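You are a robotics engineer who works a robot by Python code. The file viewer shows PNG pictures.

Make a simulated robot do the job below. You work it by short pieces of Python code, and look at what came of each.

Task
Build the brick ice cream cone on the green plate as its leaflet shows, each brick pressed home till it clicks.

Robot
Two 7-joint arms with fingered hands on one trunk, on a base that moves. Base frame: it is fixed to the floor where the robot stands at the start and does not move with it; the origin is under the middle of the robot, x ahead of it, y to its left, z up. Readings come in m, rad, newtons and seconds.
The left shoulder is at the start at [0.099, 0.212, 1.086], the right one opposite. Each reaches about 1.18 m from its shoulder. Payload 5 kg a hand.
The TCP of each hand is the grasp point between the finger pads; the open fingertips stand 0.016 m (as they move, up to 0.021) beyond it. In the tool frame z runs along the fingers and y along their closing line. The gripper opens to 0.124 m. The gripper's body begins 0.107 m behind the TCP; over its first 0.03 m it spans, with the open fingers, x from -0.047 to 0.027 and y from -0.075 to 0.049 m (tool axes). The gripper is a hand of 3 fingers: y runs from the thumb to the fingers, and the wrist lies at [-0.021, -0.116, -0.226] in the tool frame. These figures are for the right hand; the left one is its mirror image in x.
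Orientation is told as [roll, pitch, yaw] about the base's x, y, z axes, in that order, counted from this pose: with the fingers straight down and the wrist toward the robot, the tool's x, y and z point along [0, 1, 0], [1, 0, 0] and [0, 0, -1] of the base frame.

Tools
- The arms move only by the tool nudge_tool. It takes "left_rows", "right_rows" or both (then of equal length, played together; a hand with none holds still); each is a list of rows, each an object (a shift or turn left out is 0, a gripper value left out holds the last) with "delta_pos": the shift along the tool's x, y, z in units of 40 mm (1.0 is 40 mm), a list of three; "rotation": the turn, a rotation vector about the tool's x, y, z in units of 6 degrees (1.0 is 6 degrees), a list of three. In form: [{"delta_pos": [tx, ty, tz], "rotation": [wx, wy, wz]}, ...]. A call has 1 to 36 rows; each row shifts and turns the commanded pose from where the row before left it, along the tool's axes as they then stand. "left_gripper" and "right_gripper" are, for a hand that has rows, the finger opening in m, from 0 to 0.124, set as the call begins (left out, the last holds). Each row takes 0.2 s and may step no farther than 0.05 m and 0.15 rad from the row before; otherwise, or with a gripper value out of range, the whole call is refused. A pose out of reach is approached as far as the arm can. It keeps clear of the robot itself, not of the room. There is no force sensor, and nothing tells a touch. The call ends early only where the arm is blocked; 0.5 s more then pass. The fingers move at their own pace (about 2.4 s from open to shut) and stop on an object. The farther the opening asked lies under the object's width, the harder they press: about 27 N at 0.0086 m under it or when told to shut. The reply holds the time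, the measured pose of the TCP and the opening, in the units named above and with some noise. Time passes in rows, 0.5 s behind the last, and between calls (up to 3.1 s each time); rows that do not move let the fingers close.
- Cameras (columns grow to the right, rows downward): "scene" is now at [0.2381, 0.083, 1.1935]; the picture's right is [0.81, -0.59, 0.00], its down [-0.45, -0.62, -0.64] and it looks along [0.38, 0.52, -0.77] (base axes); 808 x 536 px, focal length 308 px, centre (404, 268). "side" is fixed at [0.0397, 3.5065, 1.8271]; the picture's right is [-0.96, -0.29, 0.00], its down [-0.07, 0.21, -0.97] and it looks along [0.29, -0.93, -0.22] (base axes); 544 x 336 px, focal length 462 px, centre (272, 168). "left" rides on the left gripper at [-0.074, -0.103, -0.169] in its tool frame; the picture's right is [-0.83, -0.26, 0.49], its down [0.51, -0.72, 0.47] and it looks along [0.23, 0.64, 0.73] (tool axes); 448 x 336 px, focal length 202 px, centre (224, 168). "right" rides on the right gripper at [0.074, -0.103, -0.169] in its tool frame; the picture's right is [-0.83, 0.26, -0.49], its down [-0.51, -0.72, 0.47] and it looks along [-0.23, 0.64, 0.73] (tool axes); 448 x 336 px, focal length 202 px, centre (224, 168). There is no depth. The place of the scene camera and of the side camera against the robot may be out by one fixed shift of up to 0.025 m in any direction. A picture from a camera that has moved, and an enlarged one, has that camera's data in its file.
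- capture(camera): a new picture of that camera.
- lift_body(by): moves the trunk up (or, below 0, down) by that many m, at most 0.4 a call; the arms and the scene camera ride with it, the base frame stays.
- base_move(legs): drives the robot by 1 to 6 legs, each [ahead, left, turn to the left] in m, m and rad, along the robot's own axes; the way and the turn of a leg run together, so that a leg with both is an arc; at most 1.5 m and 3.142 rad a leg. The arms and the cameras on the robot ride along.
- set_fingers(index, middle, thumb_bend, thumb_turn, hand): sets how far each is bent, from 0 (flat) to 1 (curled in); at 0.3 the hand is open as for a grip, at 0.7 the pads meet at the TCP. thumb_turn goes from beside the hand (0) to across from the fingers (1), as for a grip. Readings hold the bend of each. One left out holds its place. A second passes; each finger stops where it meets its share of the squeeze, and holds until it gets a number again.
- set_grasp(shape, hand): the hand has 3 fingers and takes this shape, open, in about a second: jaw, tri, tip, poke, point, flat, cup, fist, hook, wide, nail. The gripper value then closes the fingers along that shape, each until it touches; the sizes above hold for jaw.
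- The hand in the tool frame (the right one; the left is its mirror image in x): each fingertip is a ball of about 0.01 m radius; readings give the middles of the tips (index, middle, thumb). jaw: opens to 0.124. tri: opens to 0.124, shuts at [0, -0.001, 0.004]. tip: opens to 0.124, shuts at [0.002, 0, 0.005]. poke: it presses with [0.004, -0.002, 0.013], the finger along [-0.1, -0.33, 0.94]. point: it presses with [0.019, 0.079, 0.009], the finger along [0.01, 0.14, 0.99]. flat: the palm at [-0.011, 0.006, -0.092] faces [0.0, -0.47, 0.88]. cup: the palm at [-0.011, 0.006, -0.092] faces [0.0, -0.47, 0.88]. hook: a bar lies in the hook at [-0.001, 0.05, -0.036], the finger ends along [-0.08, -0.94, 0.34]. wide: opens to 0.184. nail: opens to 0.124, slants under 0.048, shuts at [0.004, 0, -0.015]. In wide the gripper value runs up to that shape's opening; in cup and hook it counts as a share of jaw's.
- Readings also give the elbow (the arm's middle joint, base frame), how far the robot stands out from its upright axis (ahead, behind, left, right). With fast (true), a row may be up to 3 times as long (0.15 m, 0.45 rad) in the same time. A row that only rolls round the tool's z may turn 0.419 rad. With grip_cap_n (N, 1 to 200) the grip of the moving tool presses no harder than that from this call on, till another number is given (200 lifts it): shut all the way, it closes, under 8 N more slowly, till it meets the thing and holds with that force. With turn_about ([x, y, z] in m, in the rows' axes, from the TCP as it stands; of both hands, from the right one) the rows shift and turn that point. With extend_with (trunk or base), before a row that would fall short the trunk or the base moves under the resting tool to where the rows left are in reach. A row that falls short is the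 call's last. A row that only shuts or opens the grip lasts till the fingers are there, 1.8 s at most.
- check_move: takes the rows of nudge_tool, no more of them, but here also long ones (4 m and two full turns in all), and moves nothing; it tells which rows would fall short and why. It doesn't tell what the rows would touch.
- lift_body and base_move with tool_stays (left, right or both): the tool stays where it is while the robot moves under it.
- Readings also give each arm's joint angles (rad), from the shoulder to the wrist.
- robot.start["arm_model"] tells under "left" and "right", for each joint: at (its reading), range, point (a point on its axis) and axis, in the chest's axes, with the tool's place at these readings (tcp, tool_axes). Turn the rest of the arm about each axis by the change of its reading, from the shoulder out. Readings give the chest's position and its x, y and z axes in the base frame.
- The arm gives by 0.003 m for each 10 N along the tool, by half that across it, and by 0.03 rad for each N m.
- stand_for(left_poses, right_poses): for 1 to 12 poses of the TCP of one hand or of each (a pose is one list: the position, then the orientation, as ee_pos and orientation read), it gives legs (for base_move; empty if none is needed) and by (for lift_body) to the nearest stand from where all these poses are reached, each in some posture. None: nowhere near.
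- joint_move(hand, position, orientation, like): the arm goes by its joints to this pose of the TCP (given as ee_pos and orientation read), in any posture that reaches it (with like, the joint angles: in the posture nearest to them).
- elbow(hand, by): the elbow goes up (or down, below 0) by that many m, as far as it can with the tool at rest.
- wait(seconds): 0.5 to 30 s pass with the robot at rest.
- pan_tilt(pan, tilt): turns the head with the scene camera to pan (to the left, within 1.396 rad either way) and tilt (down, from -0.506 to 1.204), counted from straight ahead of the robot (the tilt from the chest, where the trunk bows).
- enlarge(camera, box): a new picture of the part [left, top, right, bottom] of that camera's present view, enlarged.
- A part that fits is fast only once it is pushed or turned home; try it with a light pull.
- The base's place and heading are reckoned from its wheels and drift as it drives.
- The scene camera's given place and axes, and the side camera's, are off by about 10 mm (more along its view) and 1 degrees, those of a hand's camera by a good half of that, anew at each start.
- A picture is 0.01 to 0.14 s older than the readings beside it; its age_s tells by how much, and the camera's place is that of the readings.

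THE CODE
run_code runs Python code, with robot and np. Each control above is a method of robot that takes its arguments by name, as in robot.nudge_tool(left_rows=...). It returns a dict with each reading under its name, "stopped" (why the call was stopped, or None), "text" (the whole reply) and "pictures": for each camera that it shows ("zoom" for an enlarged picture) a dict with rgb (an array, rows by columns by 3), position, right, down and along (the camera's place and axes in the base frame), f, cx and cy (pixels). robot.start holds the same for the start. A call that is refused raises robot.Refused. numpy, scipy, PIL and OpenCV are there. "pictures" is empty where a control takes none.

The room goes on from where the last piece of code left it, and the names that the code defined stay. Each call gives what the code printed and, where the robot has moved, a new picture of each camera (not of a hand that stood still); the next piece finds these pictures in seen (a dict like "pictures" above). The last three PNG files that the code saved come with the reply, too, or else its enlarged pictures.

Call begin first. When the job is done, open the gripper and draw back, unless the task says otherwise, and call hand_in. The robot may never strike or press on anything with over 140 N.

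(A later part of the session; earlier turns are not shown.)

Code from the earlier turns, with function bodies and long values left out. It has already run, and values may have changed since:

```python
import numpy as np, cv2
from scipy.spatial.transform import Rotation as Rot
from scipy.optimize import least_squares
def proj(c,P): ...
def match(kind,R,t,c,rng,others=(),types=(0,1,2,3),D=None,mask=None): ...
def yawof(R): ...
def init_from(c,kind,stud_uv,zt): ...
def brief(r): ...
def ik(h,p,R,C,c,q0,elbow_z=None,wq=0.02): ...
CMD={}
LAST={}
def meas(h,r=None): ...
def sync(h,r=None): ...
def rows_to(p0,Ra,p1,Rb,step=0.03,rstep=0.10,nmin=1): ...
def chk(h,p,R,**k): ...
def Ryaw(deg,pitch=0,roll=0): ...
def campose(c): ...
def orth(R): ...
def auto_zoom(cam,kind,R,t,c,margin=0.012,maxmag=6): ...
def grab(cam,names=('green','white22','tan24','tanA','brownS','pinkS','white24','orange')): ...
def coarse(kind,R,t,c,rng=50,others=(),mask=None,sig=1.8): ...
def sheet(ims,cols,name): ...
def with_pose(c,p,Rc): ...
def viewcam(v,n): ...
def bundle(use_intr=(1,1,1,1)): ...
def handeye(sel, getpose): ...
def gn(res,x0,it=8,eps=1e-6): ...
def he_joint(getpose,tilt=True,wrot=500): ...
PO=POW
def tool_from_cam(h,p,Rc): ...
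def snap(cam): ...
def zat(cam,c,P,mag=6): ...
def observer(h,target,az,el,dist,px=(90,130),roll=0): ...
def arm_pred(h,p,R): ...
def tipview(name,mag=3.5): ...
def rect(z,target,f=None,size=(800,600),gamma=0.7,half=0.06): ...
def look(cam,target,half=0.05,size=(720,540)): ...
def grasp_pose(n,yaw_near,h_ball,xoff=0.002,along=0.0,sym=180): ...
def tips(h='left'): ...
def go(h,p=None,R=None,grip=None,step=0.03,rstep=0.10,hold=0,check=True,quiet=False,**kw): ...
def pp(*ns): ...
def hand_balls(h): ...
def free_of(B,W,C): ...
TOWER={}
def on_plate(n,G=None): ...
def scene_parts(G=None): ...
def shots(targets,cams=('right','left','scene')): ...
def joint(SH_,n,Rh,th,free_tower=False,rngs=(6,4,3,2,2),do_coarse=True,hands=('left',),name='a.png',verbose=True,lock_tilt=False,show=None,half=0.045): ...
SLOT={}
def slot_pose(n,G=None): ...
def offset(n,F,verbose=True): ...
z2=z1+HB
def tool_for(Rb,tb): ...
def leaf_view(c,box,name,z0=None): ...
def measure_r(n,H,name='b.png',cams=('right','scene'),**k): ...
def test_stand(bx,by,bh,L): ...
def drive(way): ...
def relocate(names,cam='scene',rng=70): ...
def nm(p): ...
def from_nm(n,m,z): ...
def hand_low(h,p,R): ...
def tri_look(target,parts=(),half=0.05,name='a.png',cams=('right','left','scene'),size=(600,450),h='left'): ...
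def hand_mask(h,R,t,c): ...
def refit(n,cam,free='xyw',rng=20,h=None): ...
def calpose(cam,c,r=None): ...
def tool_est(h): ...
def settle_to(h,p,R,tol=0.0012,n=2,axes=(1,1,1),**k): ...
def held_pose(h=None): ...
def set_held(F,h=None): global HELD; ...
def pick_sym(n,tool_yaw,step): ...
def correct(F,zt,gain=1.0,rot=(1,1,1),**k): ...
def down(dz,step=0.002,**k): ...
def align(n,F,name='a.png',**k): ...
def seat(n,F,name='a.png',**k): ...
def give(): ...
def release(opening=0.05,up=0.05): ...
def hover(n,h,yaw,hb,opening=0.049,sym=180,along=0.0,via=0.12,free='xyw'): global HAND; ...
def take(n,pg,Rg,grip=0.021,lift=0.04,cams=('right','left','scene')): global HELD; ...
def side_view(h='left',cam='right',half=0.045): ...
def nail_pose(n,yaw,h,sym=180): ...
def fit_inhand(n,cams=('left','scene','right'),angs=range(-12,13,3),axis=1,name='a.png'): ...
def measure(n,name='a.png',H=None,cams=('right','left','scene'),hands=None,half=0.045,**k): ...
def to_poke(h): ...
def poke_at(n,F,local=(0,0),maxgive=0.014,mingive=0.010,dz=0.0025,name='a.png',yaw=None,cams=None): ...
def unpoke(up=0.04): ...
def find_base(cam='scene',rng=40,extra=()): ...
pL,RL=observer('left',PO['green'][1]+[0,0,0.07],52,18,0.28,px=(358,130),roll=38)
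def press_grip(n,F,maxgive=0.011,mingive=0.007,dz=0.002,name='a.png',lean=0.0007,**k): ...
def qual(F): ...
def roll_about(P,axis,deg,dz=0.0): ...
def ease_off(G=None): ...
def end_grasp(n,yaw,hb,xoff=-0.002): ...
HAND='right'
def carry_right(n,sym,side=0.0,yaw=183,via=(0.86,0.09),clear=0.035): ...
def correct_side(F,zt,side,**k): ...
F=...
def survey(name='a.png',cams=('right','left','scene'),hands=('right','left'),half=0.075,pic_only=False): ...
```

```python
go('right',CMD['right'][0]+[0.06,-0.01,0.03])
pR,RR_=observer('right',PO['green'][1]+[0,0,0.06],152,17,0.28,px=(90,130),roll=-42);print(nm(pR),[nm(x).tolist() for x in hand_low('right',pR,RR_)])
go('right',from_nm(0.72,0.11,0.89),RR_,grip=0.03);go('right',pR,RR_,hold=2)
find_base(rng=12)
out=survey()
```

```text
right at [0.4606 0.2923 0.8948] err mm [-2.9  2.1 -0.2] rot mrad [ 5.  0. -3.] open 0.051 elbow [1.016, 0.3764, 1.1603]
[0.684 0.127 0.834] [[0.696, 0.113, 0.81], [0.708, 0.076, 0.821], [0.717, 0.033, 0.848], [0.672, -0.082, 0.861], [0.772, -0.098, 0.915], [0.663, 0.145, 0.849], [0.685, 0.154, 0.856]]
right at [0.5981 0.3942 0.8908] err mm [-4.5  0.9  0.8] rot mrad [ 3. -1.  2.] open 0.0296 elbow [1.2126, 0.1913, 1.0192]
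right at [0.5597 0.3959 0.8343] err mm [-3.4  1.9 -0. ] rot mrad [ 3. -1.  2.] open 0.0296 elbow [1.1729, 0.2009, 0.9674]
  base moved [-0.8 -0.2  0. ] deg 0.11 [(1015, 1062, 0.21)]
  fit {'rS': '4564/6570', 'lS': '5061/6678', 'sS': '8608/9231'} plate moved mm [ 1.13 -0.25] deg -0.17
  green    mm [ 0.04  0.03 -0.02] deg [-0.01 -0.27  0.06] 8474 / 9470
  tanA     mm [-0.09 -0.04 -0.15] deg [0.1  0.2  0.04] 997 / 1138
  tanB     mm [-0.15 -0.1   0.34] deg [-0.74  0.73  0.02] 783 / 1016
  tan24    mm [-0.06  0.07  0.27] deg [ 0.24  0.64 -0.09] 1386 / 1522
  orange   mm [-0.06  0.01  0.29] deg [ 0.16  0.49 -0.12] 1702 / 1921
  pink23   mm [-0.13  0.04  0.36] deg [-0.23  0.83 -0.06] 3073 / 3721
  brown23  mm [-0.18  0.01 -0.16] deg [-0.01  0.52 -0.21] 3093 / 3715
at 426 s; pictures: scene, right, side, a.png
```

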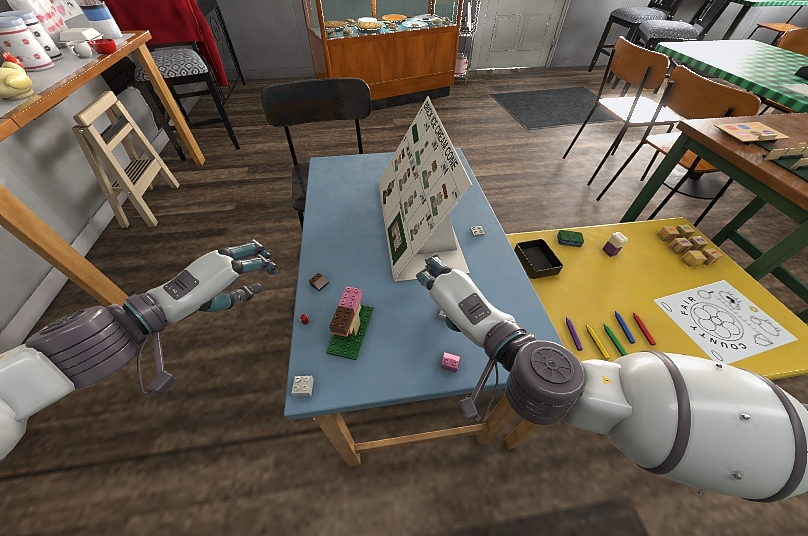

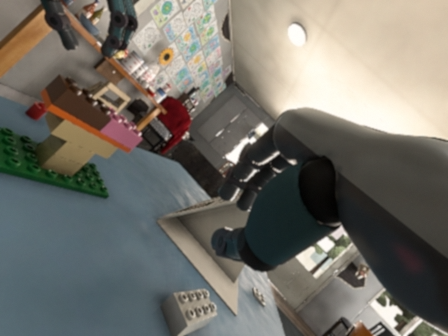

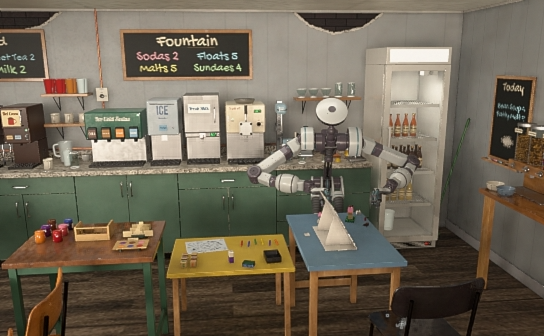

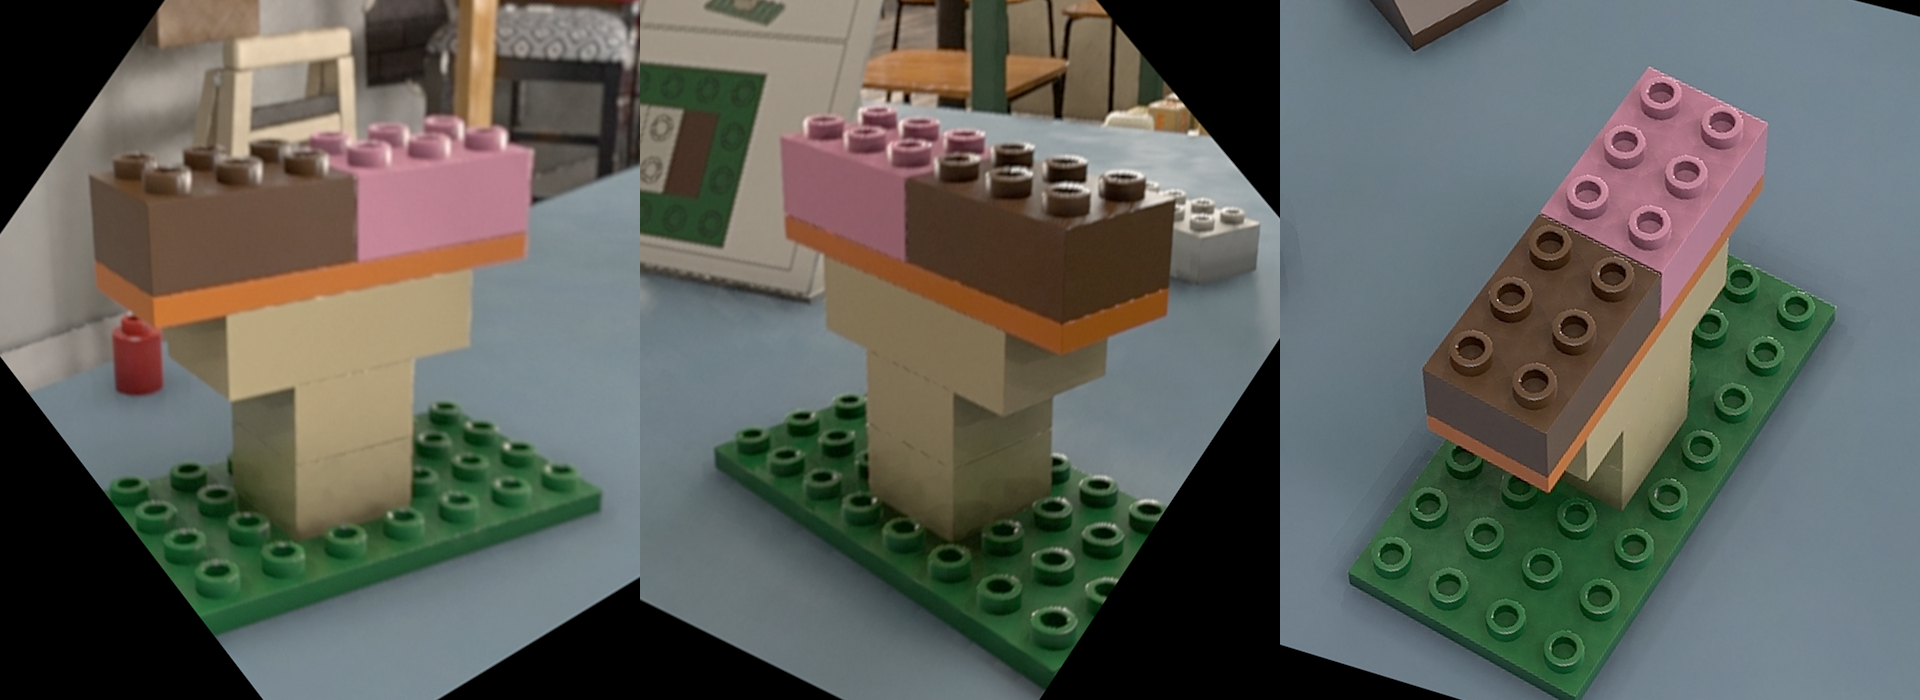

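```python
go('left',pL+[0,-0.03,0.06],RL);go('left',[0.33,0.19,0.87],Ryaw(20),grip=0.049)
pg,Rg=hover('white22','left',18,0.0135,sym=90,via=0.09)
take('white22',pg,Rg,lift=0.05,cams=('left','scene'))
HELD=fit_inhand('white22',cams=('left','scene'),angs=(0,),name=None)
def carry_left(n,sym,side=0.0,yaw=3,clear=0.03):
    print('  yaw off',pick_sym(n,yaw,sym))
    Rs,ts=slot_pose(n);pt_,Rt_=tool_for(Rs,ts+[0,0,0.011]+PO['green'][0][:,0]*side)
    go('left',np.r_[CMD['left'][0][:2],pt_[2]+clear],step=0.02)
    go('left',pt_+[0,0,clear],Rt_,step=0.02,hold=2)
    e=CMD['left'][0]-tool_est('left')[0];go('left',pt_+e*[1,1,0],Rt_,step=0.01,hold=2)
carry_left('white22',90)
F=measure('white22',name='b.png');set_held(F)
```

```text
left at [0.2285 0.2927 0.9038] err mm [ 3.2  2.9 -1.6] rot mrad [-7.  2. -0.] open 0.0309 elbow [0.0061, -0.342, 1.0694]
left at [0.3326 0.1906 0.8701] err mm [2.6 0.6 0.1] rot mrad [-5.  5.  6.] open 0.0489 elbow [0.005, -0.2059, 1.008]
left at [0.3668 0.1832 0.8276] err mm [ 5.3  0.8 -0.1] rot mrad [-9.  4.  9.] open 0.0489 elbow [0.0187, -0.1998, 0.9799]
left at [0.3665 0.1837 0.7618] err mm [5.  1.3 0.1] rot mrad [-9.  3.  7.] open 0.0489 elbow [0.0283, -0.2151, 0.9563]
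   trimmed [-5.1 -1.8  1.1] -> [-1.5  0.3  1.1]
  refit white22 left [0.2 0.4 0. ] 0.11 [(252, 279, 0.34)]
left at [0.3612 0.1811 0.737 ] err mm [ 3.1  0.4 -0.8] rot mrad [-9.  3.  5.] open 0.0489 elbow [0.0314, -0.2212, 0.9548]
  off [-0.1 -1.4 -0.7]
left at [0.3611 0.1811 0.7372] err mm [ 3.   0.4 -0.6] rot mrad [-9.  3.  5.] open 0.0292 elbow [0.0314, -0.2212, 0.9548]
left at [0.3602 0.1801 0.7871] err mm [ 2.1 -0.6 -0.7] rot mrad [-8.  5.  4.] open 0.0291 elbow [0.0235, -0.2128, 0.9713]
  in hand 0 [(143, 176, 0.33)] shift in tool mm [-0.3 -0.  -0.8] turn in tool deg [ 0.2 -0.2  1.4]
  yaw off 2.1508037586379203
left at [0.3608 0.1796 0.8671] err mm [ 2.7 -1.1  0. ] rot mrad [-8.  5.  4.] open 0.0291 elbow [0.0111, -0.1968, 0.9937]
left at [0.4016 0.3253 0.8675] err mm [1.6 3.4 0.4] rot mrad [-4. -0.  9.] open 0.0284 elbow [0.0801, -0.0232, 0.9301]
left at [0.3995 0.3209 0.8353] err mm [ 1.2  2.3 -1.8] rot mrad [-4. -0.  9.] open 0.0284 elbow [0.0808, -0.0395, 0.9235]
  fit {'rS': '1643/2647', 'rH': '127/245', 'lS': '1353/1881', 'lH': '319/352', 'sS': '2931/3221', 'sH': '528/582'} plate moved mm [-0.88 -0.59] deg 0.06
  white22 offset mm (x,y,z) [0.61 0.21 8.91] turn deg [-0.16  0.08  0.81]
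at 444 s; pictures: scene, left, side, a.png, b.png
```

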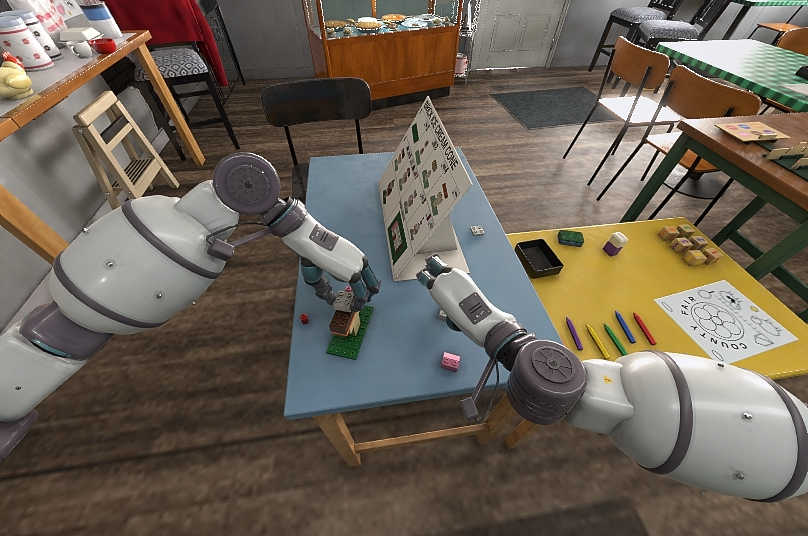

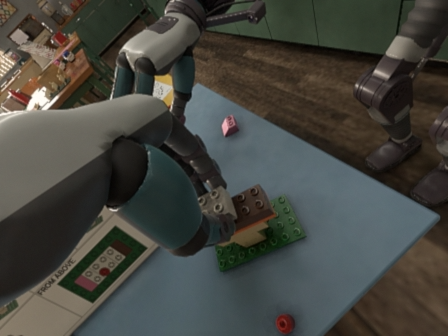

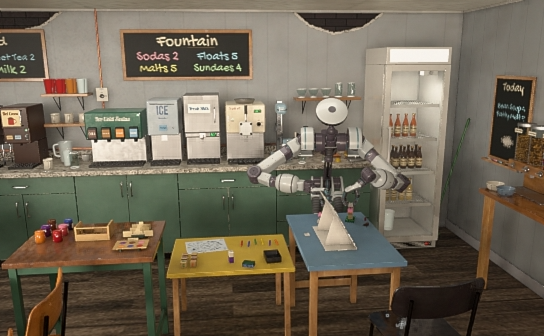

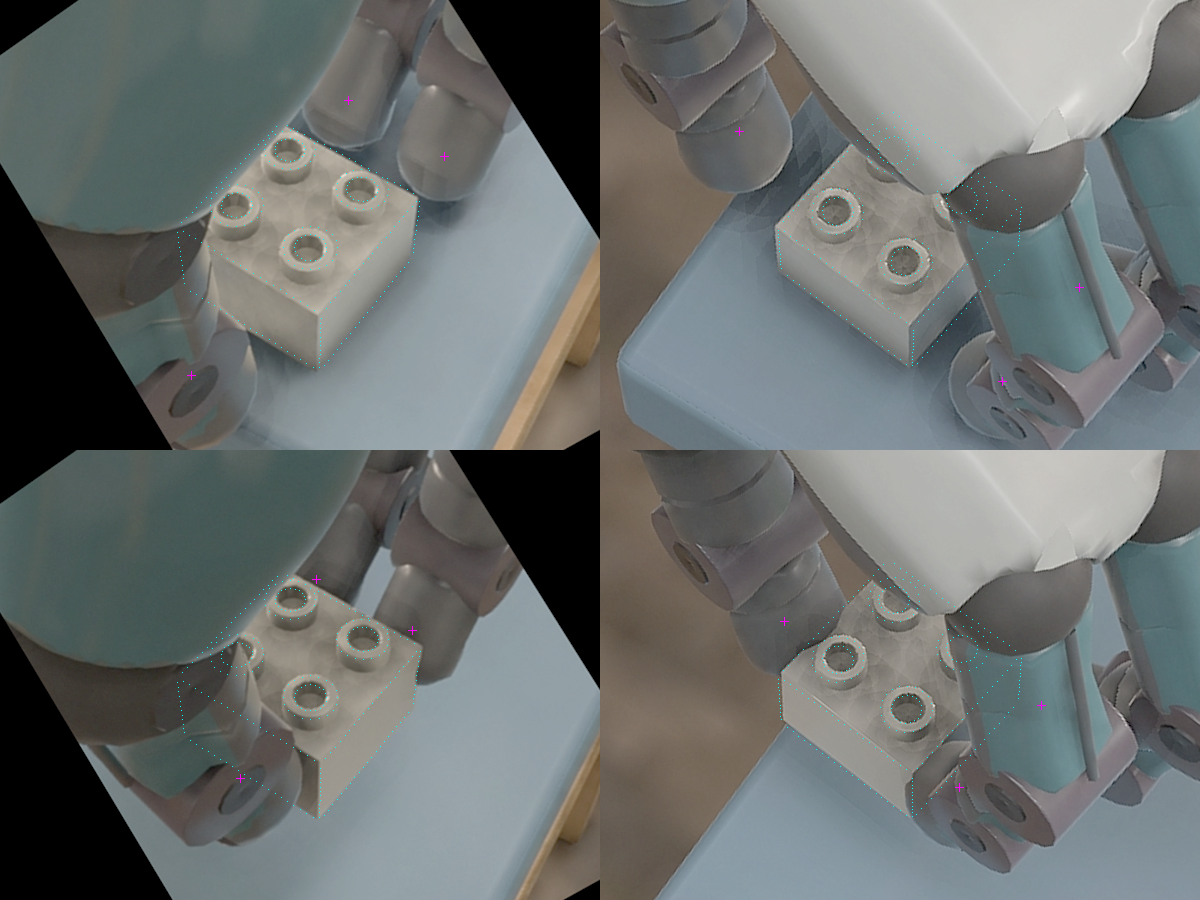

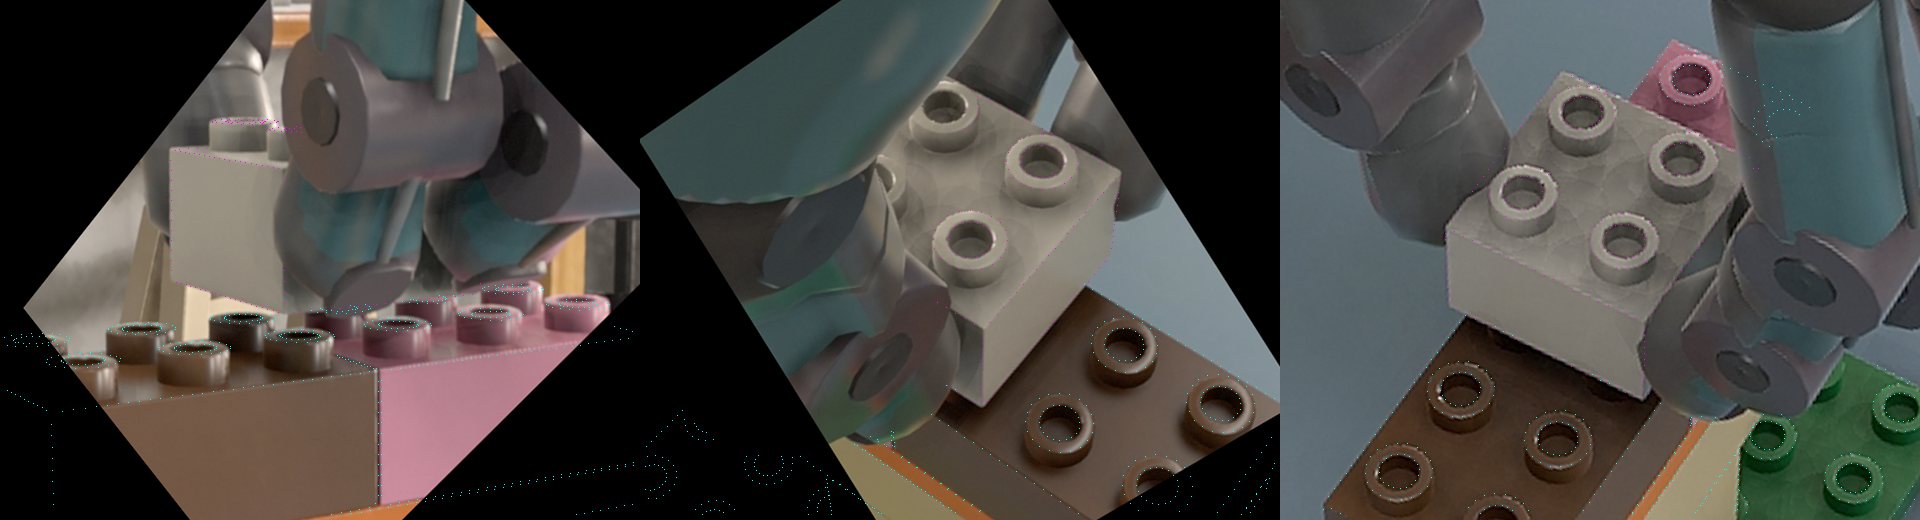

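```python
def qual(F):
    v=[(a,b) for (c,k),(a,b) in F['q'].items() if k=='H'];w=[a/b for (c,k),(a,b) in F['q'].items() if k=='S' and b>200]
    return min(sum(a for a,b in v)/max(1,sum(b for a,b in v)),min(w)+0.2)
F=align('white22',F);F=seat('white22',F)
if F['d'][2]<0.0037 and np.linalg.norm(F['d'][:2])<0.0005:
    PO['green']=F['G'];F=press_grip('white22',F,dz=0.002,maxgive=0.0125,mingive=0.011,name='b.png',lean=0.001)
```

```text
fit {'rS': '1496/2308', 'rH': '145/250', 'lS': '1382/1871', 'lH': '315/346', 'sS': '2849/3220', 'sH': '519/588'} plate moved mm [ 0.1  -0.05] deg -0.03
  white22 offset mm (x,y,z) [ 0.9  -1.28  5.53] turn deg [-0.21  0.18  0.08]
  fit {'rS': '1598/2537', 'rH': '127/255', 'lS': '1360/1911', 'lH': '322/346', 'sS': '2873/3212', 'sH': '515/584'} plate moved mm [0.47 0.02] deg -0.03
  white22 offset mm (x,y,z) [-0.34 -0.16  7.12] turn deg [-0.17  0.06 -0.04]
  fit {'rS': '1538/2412', 'rH': '129/255', 'lS': '1338/1887', 'lH': '325/356', 'sS': '2871/3206', 'sH': '525/582'} plate moved mm [ 0.47 -0.16] deg -0.00
  white22 offset mm (x,y,z) [ 0.09 -0.04  5.54] turn deg [-0.21  0.15  0.03]
left at [0.3989 0.3211 0.8296] err mm [ 1.9  1.2 -1.7] rot mrad [-6. -1.  8.] open 0.0284 elbow [0.0801, -0.0388, 0.9201]
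  fit {'rS': '1469/2235', 'rH': '154/288', 'lS': '1349/1861', 'lH': '331/368', 'sS': '2858/3243', 'sH': '514/582'} plate moved mm [ 0.21 -0.06] deg 0.04
  white22 offset mm (x,y,z) [ 0.1  -0.18  3.65] turn deg [ 0.    0.19 -0.04]
left at [0.3997 0.3203 0.8295] err mm [ 2.8  0.3 -0.7] rot mrad [-5. -3.  8.] open 0.0284 elbow [0.0801, -0.0388, 0.9201]
  fit {'rS': '1558/2234', 'rH': '170/269', 'lS': '1394/1863', 'lH': '315/344', 'sS': '2907/3232', 'sH': '523/580'} plate moved mm [0.32 0.32] deg 0.07
  white22 offset mm (x,y,z) [ 0.01 -0.13  3.42] turn deg [ 0.09  0.32 -0.03]
  seated
  white22 offset mm (x,y,z) [ 0.05 -0.14  3.18] turn deg [ 0.44  0.32 -0.02]
   hand-cmd [3.  0.9 0.9] slip 0.2 mm, plate [-0.2 -0. ] {'r': '0.69', 'l': '0.74', 's': '0.90'}
  white22 offset mm (x,y,z) [ 0.06 -0.13  2.96] turn deg [ 0.76  0.41 -0.02]
   hand-cmd [2.9 1.7 2.4] slip 0.4 mm, plate [-0.5  0.3] {'r': '0.69', 'l': '0.73', 's': '0.90'}
  white22 offset mm (x,y,z) [ 0.02 -0.02  1.75] turn deg [ 0.71  0.51 -0.05]
   hand-cmd [3.2 1.5 3.4] slip 0.4 mm, plate [-0.3  0.3] {'r': '0.74', 'l': '0.78', 's': '0.90'}
  white22 offset mm (x,y,z) [0.08 0.01 0.13] turn deg [ 0.76  0.42 -0.21]
   hand-cmd [2.  1.4 3.1] slip 0.6 mm, plate [-1.   0.3] {'r': '0.74', 'l': '0.77', 's': '0.90'}
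  white22 offset mm (x,y,z) [ 0.08 -0.01 -0.05] turn deg [ 0.44  0.22 -0.19]
   hand-cmd [2.1 1.4 4.7] slip 1.0 mm, plate [-1.2  0.3] {'r': '0.74', 'l': '0.78', 's': '0.90'}
  white22 offset mm (x,y,z) [ 0.08 -0.03 -0.04] turn deg [ 0.44  0.24 -0.18]
   hand-cmd [2.  1.8 6.7] slip 1.1 mm, plate [-1.2  0.6] {'r': '0.74', 'l': '0.78', 's': '0.89'}
  white22 offset mm (x,y,z) [ 0.08 -0.01 -0.05] turn deg [ 0.45  0.22 -0.15]
   hand-cmd [2.4 1.5 8.5] slip 1.2 mm, plate [-1.   0.6] {'r': '0.75', 'l': '0.78', 's': '0.90'}
  white22 offset mm (x,y,z) [ 0.07 -0.02 -0.03] turn deg [ 0.45  0.19 -0.12]
   hand-cmd [ 2.4  1.7 10.3] slip 1.5 mm, plate [-0.6  0.5] {'r': '0.74', 'l': '0.79', 's': '0.89'}
  white22 offset mm (x,y,z) [ 0.07  0.01 -0.06] turn deg [ 0.45  0.2  -0.13]
   hand-cmd [ 2.   1.4 11.5] slip 1.9 mm, plate [-0.9  0.4] {'r': '0.73', 'l': '0.79', 's': '0.89'}
at 453 s; pictures: scene, left, side, a.png, b.png
```

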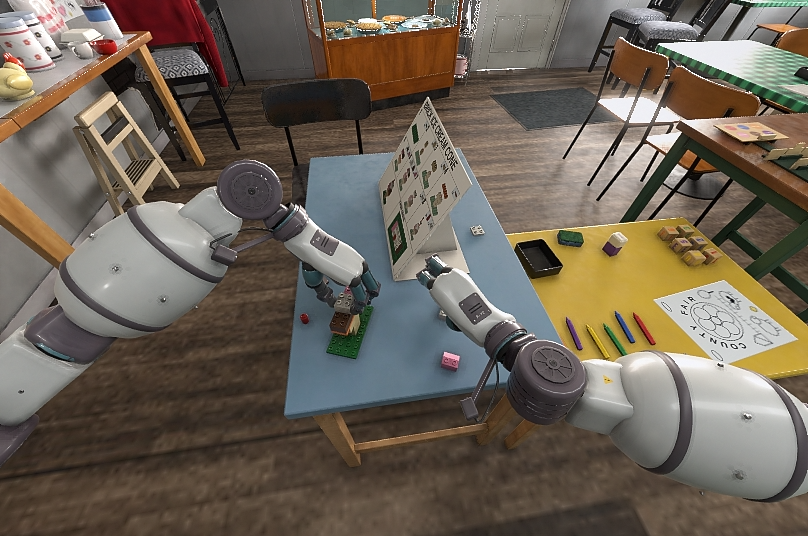

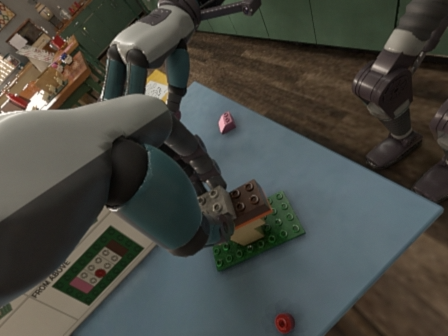

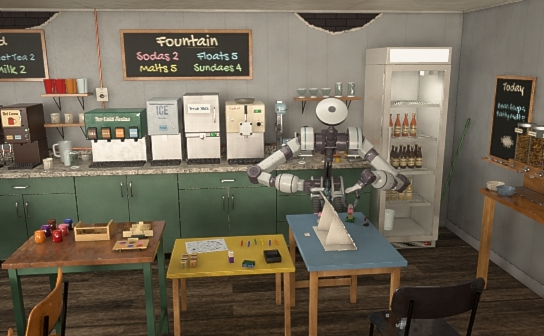

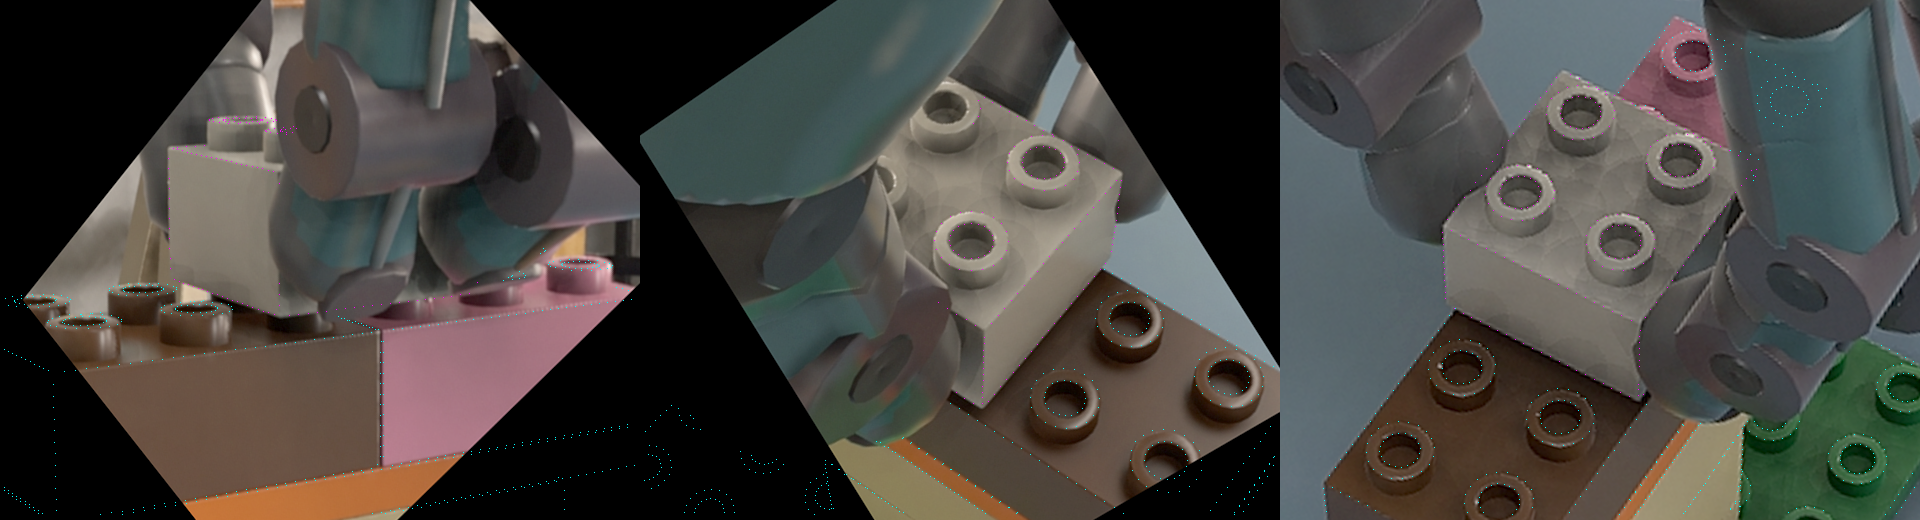

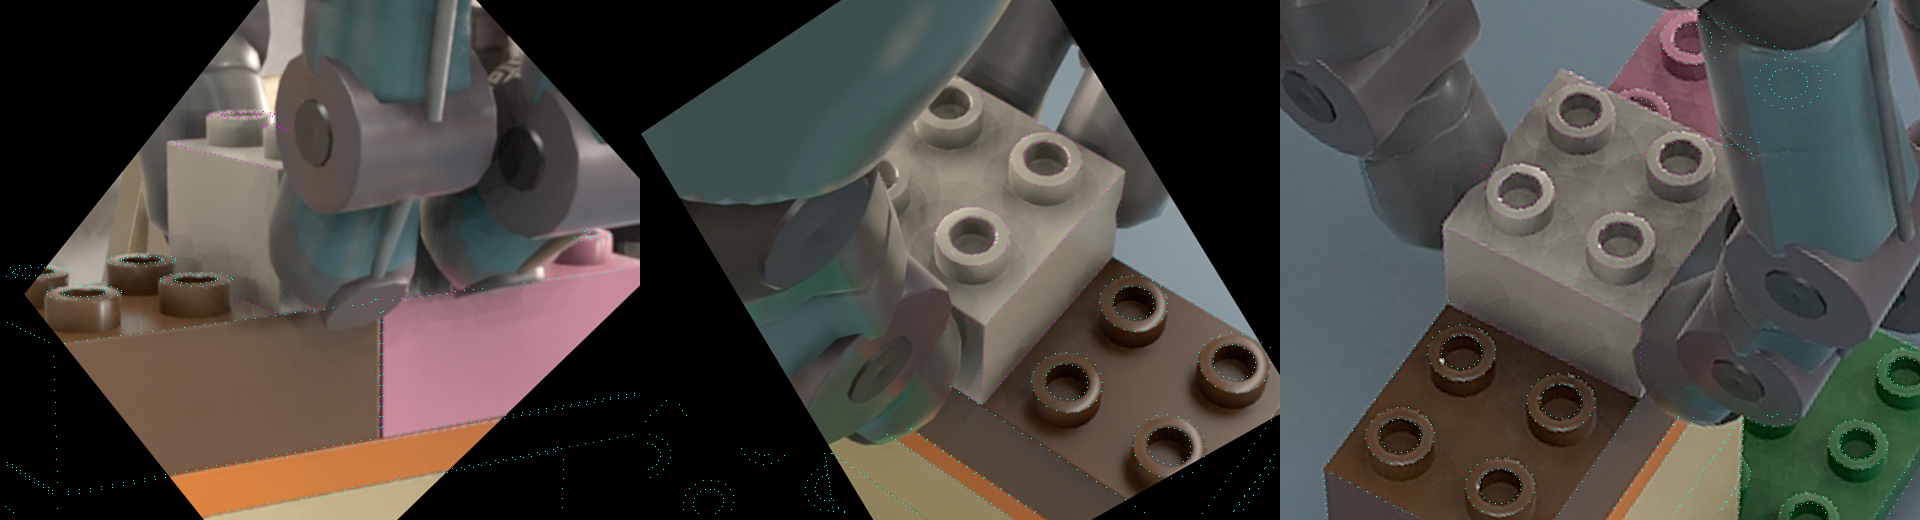

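```python
G=PO['green']
roll_about(G[1]+[0,0,z2],G[0][:,1],-0.7);F=measure('white22',H=F['H'],name=None,verbose=False)
PO['green']=F['G'];release(up=0.05)
TOWER['white22']=SLOT['white22']
go('left',[0.30,0.33,0.95],Ryaw(30),grip=0.03)
pL,RL=observer('left',PO['green'][1]+[0,0,0.07],52,18,0.28,px=(358,130),roll=38)
go('left',pL+[0,0,0.06],RL);go('left',pL,RL,hold=2)
find_base(rng=15);out=survey()
```

```text
white22 offset mm (x,y,z) [ 0.07 -0.01 -0.04] turn deg [ 0.4   0.25 -0.12]
left at [0.3974 0.323  0.8731] err mm [ 0.5  2.  -0.4] rot mrad [-2.  1.  6.] open 0.0492 elbow [0.0769, -0.0212, 0.9404]
left at [0.2997 0.3296 0.9494] err mm [-0.3 -0.4 -0.6] rot mrad [-6. -1.  6.] open 0.0315 elbow [0.0317, -0.0762, 0.9831]
left at [0.227  0.3219 0.9064] err mm [2.  0.6 1. ] rot mrad [0. 2. 8.] open 0.0314 elbow [0.0844, -0.3332, 0.9153]
left at [0.2274 0.3229 0.8443] err mm [ 2.4  1.6 -1.1] rot mrad [-4.  3.  6.] open 0.0314 elbow [0.0862, -0.341, 0.9171]
  base moved [-0.6  0.5  0. ] deg 0.19 [(1034, 1062, 0.22)]
  fit {'rS': '4632/6302', 'lS': '5219/6184', 'sS': '8782/9302'} plate moved mm [0.64 0.25] deg -0.14
  green    mm [ 0.04  0.03 -0.03] deg [-0.02 -0.06  0.09] 8185 / 8876
  tanA     mm [-0.06 -0.05 -0.14] deg [-0.01  0.34 -0.05] 859 / 1017
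  tanB     mm [ 0.01 -0.07  0.24] deg [-0.71  0.28 -0.11] 700 / 976
  tan24    mm [-0.01  0.02  0.17] deg [ 0.21  0.24 -0.1 ] 1398 / 1515
  orange   mm [-0.13 -0.06  0.18] deg [ 0.08  0.01 -0.09] 1704 / 1905
  pink23   mm [-0.1   0.04  0.13] deg [ 0.06  0.36 -0.14] 1657 / 2052
  brown23  mm [-0.22 -0.07 -0.05] deg [-0.07  0.29 -0.17] 2484 / 2816
  white22  mm [-0.14  0.02 -0.04] deg [-0.19  0.49 -0.25] 2145 / 2614
at 463 s; pictures: scene, left, side, a.png
```

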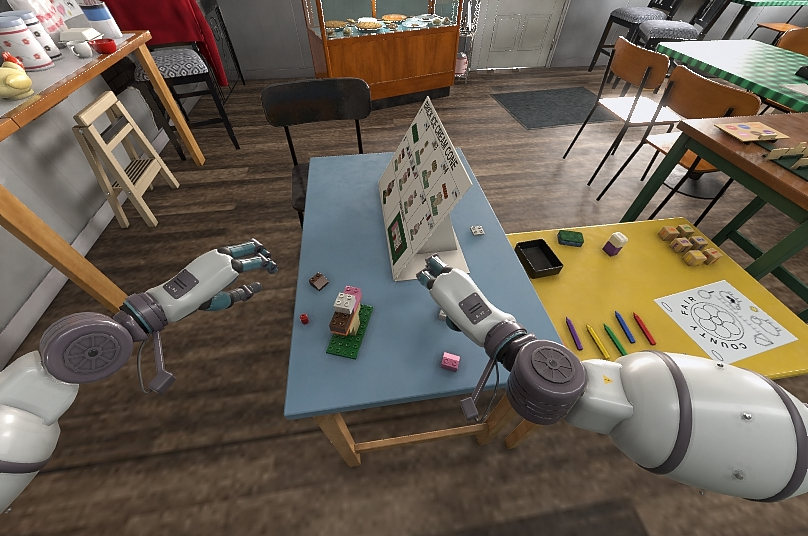

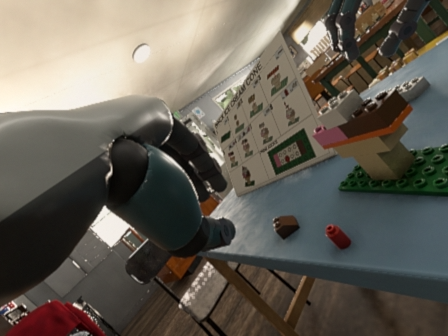

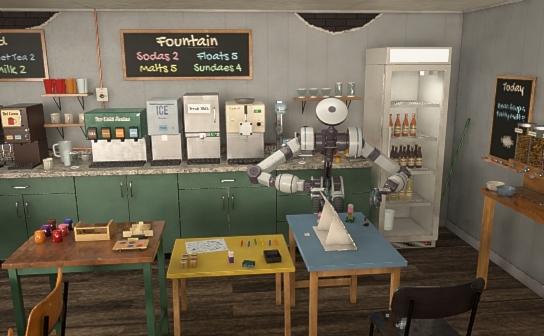

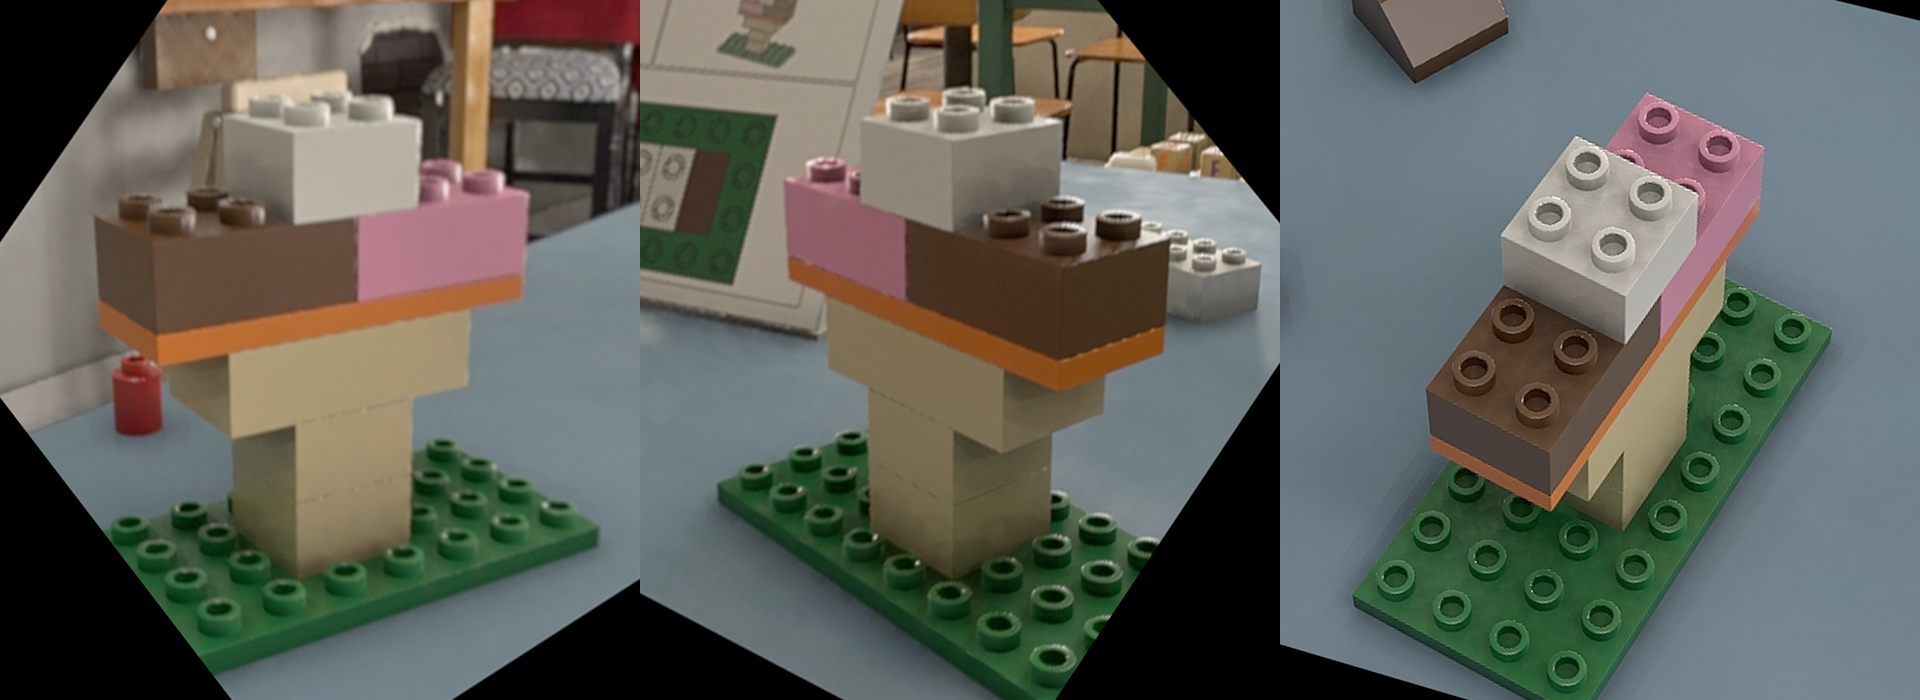

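```python
def hand_balls(h):
    pm,Rm=meas(h);T=np.array(LAST['r'][h+'_fingertips']);B=[];shape=LAST['r'][h+'_shape']
    def chain(ps,rs):
        for i in range(len(ps)-1):
            for s in np.linspace(0,1,6): B.append(np.r_[pm+Rm@(ps[i]*(1-s)+ps[i+1]*s),rs[i]*(1-s)+rs[i+1]*s])
    if shape=='nail':
        chain([T[2],T[2]+[0,-0.024,-0.005],T[2]+[0,-0.024,-0.03],np.array([0,-0.045,-0.075]),np.array([0,-0.035,-0.1])],[0.0105,0.014,0.016,0.024,0.024])
        chain([T[0],T[0]+[0,0.02,-0.006],T[0]+[0,0.035,-0.03]],[0.009,0.0115,0.0115])
    else:
        chain([T[2],T[2]+[0,-0.013,-0.023],T[2]+[0,-0.017,-0.042],np.array([0,-0.04,-0.075]),np.array([0,-0.035,-0.1])],[0.0105,0.015,0.016,0.024,0.024])
        for F_ in (T[:2] if shape=='jaw' else T[:1]): chain([F_,F_+[0,0.013,-0.015],F_+[0,0.02,-0.05]],[0.009,0.0115,0.0115])
    if shape!='jaw': chain([T[1],T[1]+[0,0.005,0.015],T[1]+[0,0.035,0.015]],[0.01,0.012,0.012])
    return np.array(B)
def hover_tip(n,h,yaw,hb,along=0.0,opening=0.048,via=0.08,sym=180,free='xyw'):
    global HAND
    HAND=h;pg,Rg=grasp_pose(n,yaw,hb,xoff=0.0,sym=sym,along=along)
    go(h,pg+[0,0,via],Rg)
    LAST['r']=robot.set_grasp(shape='tip',hand=h);go(h,grip=opening,hold=10,quiet=True,grip_cap_n=200);print(LAST['r'][h+'_fingertips'])
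    settle_to(h,pg+[0,0,0.026],Rg,step=0.02,n=1)
    R2,t2=refit(n,h,free=free);assert np.linalg.norm(t2-PO[n][1])<0.004
    PO[n]=(R2,t2);return grasp_pose(n,yaw,hb,xoff=0.0,sym=sym,along=along)
go('right',from_nm(0.73,0.09,0.88),RR_);go('right',from_nm(0.73,0.05,0.86),Ryaw(178))
PO['pinkS']=refit('pinkS','right')
pg,Rg=hover_tip('pinkS','right',178,0.0128,along=-0.001)
take('pinkS',pg,Rg,lift=0.04,cams=('right','scene'))
HELD=fit_inhand('pinkS',cams=('right','scene'),angs=(-4,0,4),name='b.png')
```

```text
right at [0.6176 0.3817 0.8814] err mm [-2.3  2.5  1.4] rot mrad [ 3. -1.  1.] open 0.0296 elbow [1.2269, 0.1743, 1.0267]
right at [0.6351 0.3443 0.8595] err mm [-1.3  1.6 -0.5] rot mrad [2. 4. 4.] open 0.0296 elbow [1.1773, 0.2803, 1.1697]
  refit pinkS right [ 1.2 -2.8  0. ] 0.38 [(179, 259, 0.38)]
right at [0.6147 0.3096 0.8176] err mm [-4.6  1.9  0.6] rot mrad [ 2. -8. -2.] open 0.0296 elbow [1.165, 0.2894, 1.142]
[[0.0011, 0.0338, 0.005], [-0.0128, -0.0048, -0.0574], [-0.0003, -0.0353, 0.0028]]
right at [0.6166 0.311  0.7636] err mm [-2.7  3.3  0.6] rot mrad [ 3. -5. -1.] open 0.0489 elbow [1.1558, 0.2911, 1.1147]
   trimmed [ 4.5 -3.6  0.1] -> [-0.5 -1.1  0.8]
  refit pinkS right [-1.8  2.6  0. ] -0.20 [(181, 235, 0.24)]
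right at [0.6199 0.3093 0.7358] err mm [-2.6  1.5 -0.5] rot mrad [ 3. -3.  3.] open 0.0489 elbow [1.1516, 0.2907, 1.1077]
  off [ 1.2 -0.6 -0.8]
right at [0.6199 0.3093 0.7358] err mm [-2.6  1.5 -0.5] rot mrad [ 3. -5.  3.] open 0.0274 elbow [1.1516, 0.2907, 1.1077]
right at [0.6192 0.3096 0.7754] err mm [-3.3  1.8 -0.9] rot mrad [ 3. -5.  3.] open 0.0276 elbow [1.1595, 0.2877, 1.1206]
  in hand 0 [(170, 205, 0.27)] shift in tool mm [ 0.6 -1.1  0.3] turn in tool deg [ 0.2 -0.2 -1.6]
at 479 s; pictures: scene, right, side, a.png, b.png
```

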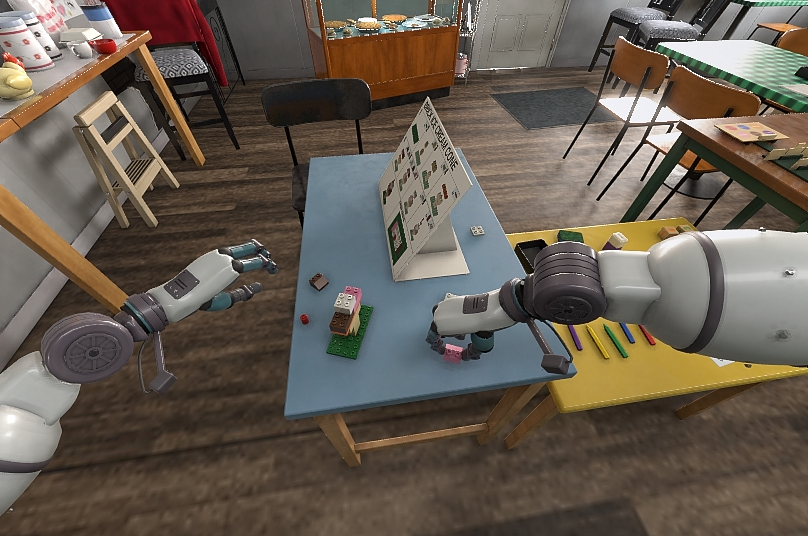

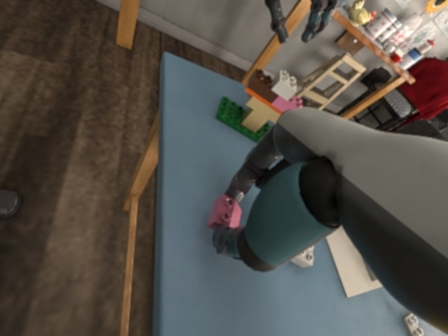

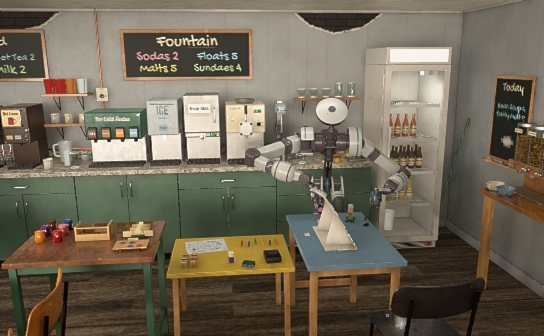

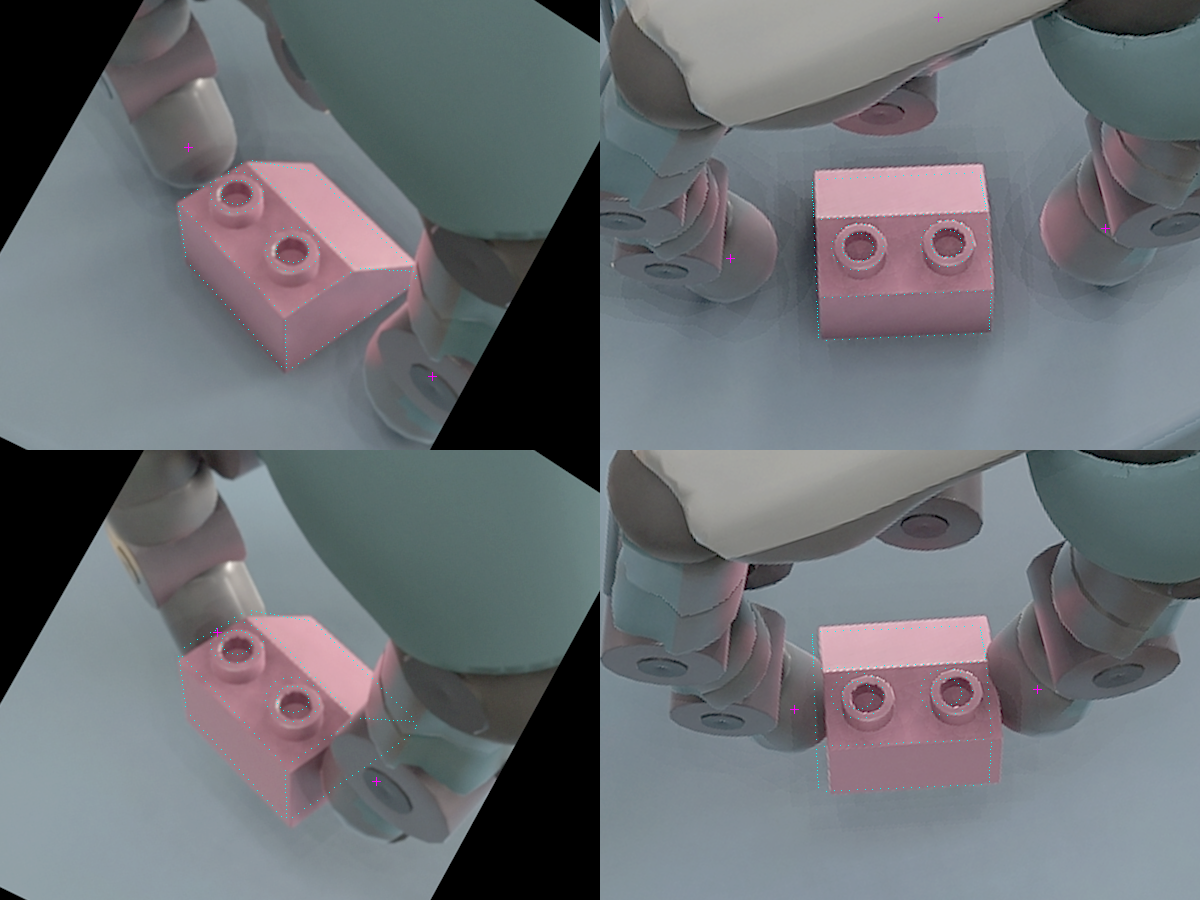

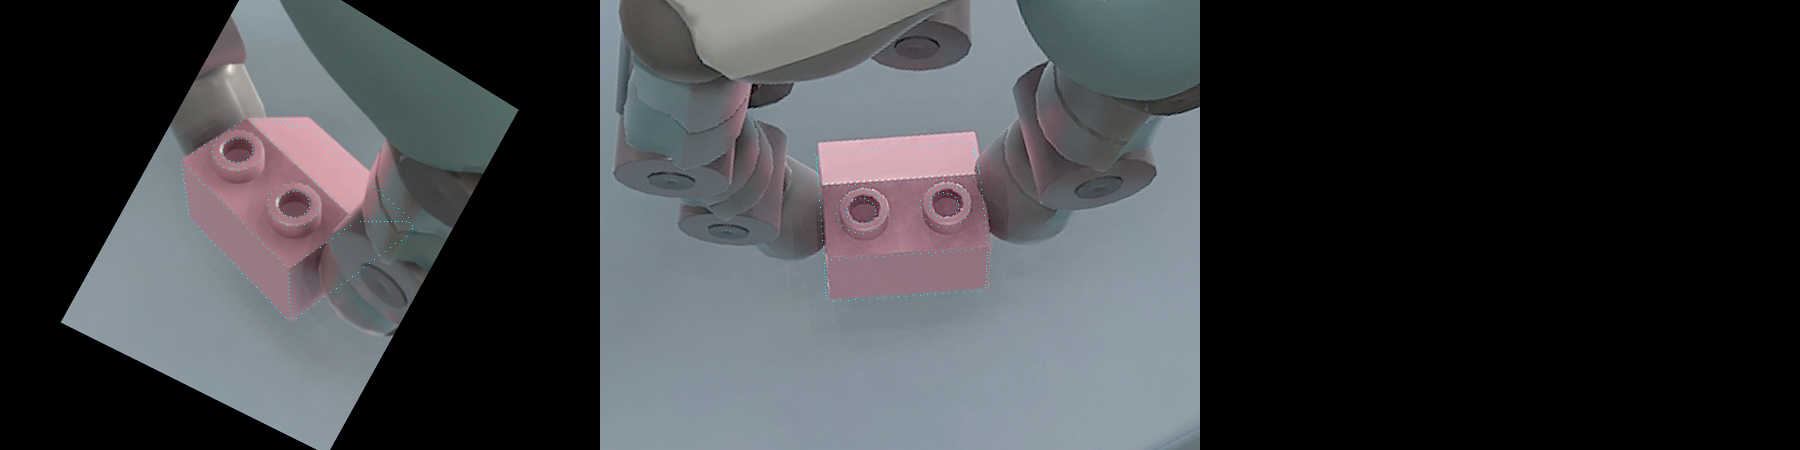

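```python
carry_right('pinkS',360,side=-0.006,via=(0.68,0.07))
F=measure('pinkS');set_held(F);PO['green']=F['G']
correct_side(F,0.007,-0.002);F=measure('pinkS');set_held(F)
correct_side(F,0.006,-0.0007,rot=(0.6,0.6,0.6));F=measure('pinkS');set_held(F)
```

```text
yaw off 0.8751064978881686
right at [0.58   0.3428 0.873 ] err mm [-2.6  2.4  0.9] rot mrad [ 7. -3. -2.] open 0.0276 elbow [1.1334, 0.3175, 1.1691]
right at [0.3939 0.3649 0.8727] err mm [-3.   1.7  0.6] rot mrad [ 7. -2. -2.] open 0.0277 elbow [0.9466, 0.3985, 1.1567]
right at [0.3983 0.3638 0.8387] err mm [-1.9  2.8  1.6] rot mrad [ 7. -2. -2.] open 0.0277 elbow [0.9483, 0.3952, 1.1345]
  fit {'rS': '1934/2393', 'rH': '332/404', 'lS': '2157/2660', 'lH': '239/322', 'sS': '3401/3633', 'sH': '365/444'} plate moved mm [-0.8  -0.44] deg 0.03
  pinkS offset mm (x,y,z) [ 1.14  6.25 10.94] turn deg [ 0.42 -0.37 -1.09]
right at [0.3966 0.3586 0.8341] err mm [-2.5  1.7  1. ] rot mrad [ 4. -2.  9.] open 0.0277 elbow [0.9485, 0.394, 1.1316]
  fit {'rS': '1891/2320', 'rH': '273/364', 'lS': '2163/2643', 'lH': '225/314', 'sS': '3466/3707', 'sH': '326/392'} plate moved mm [ 0.24 -0.3 ] deg 0.07
  pinkS offset mm (x,y,z) [-0.18  1.52  7.45] turn deg [ 0.43 -0.05  0.37]
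right at [0.3965 0.358  0.8335] err mm [-2.8  1.9  1.8] rot mrad [11. -3. -1.] open 0.0277 elbow [0.9484, 0.3926, 1.1313]
  fit {'rS': '1906/2334', 'rH': '282/354', 'lS': '2143/2632', 'lH': '224/310', 'sS': '3476/3703', 'sH': '313/384'} plate moved mm [ 0.36 -0.1 ] deg 0.04
  pinkS offset mm (x,y,z) [-0.08  1.44  6.63] turn deg [ 0.33 -0.11 -0.27]
at 485 s; pictures: scene, right, side, a.png
```

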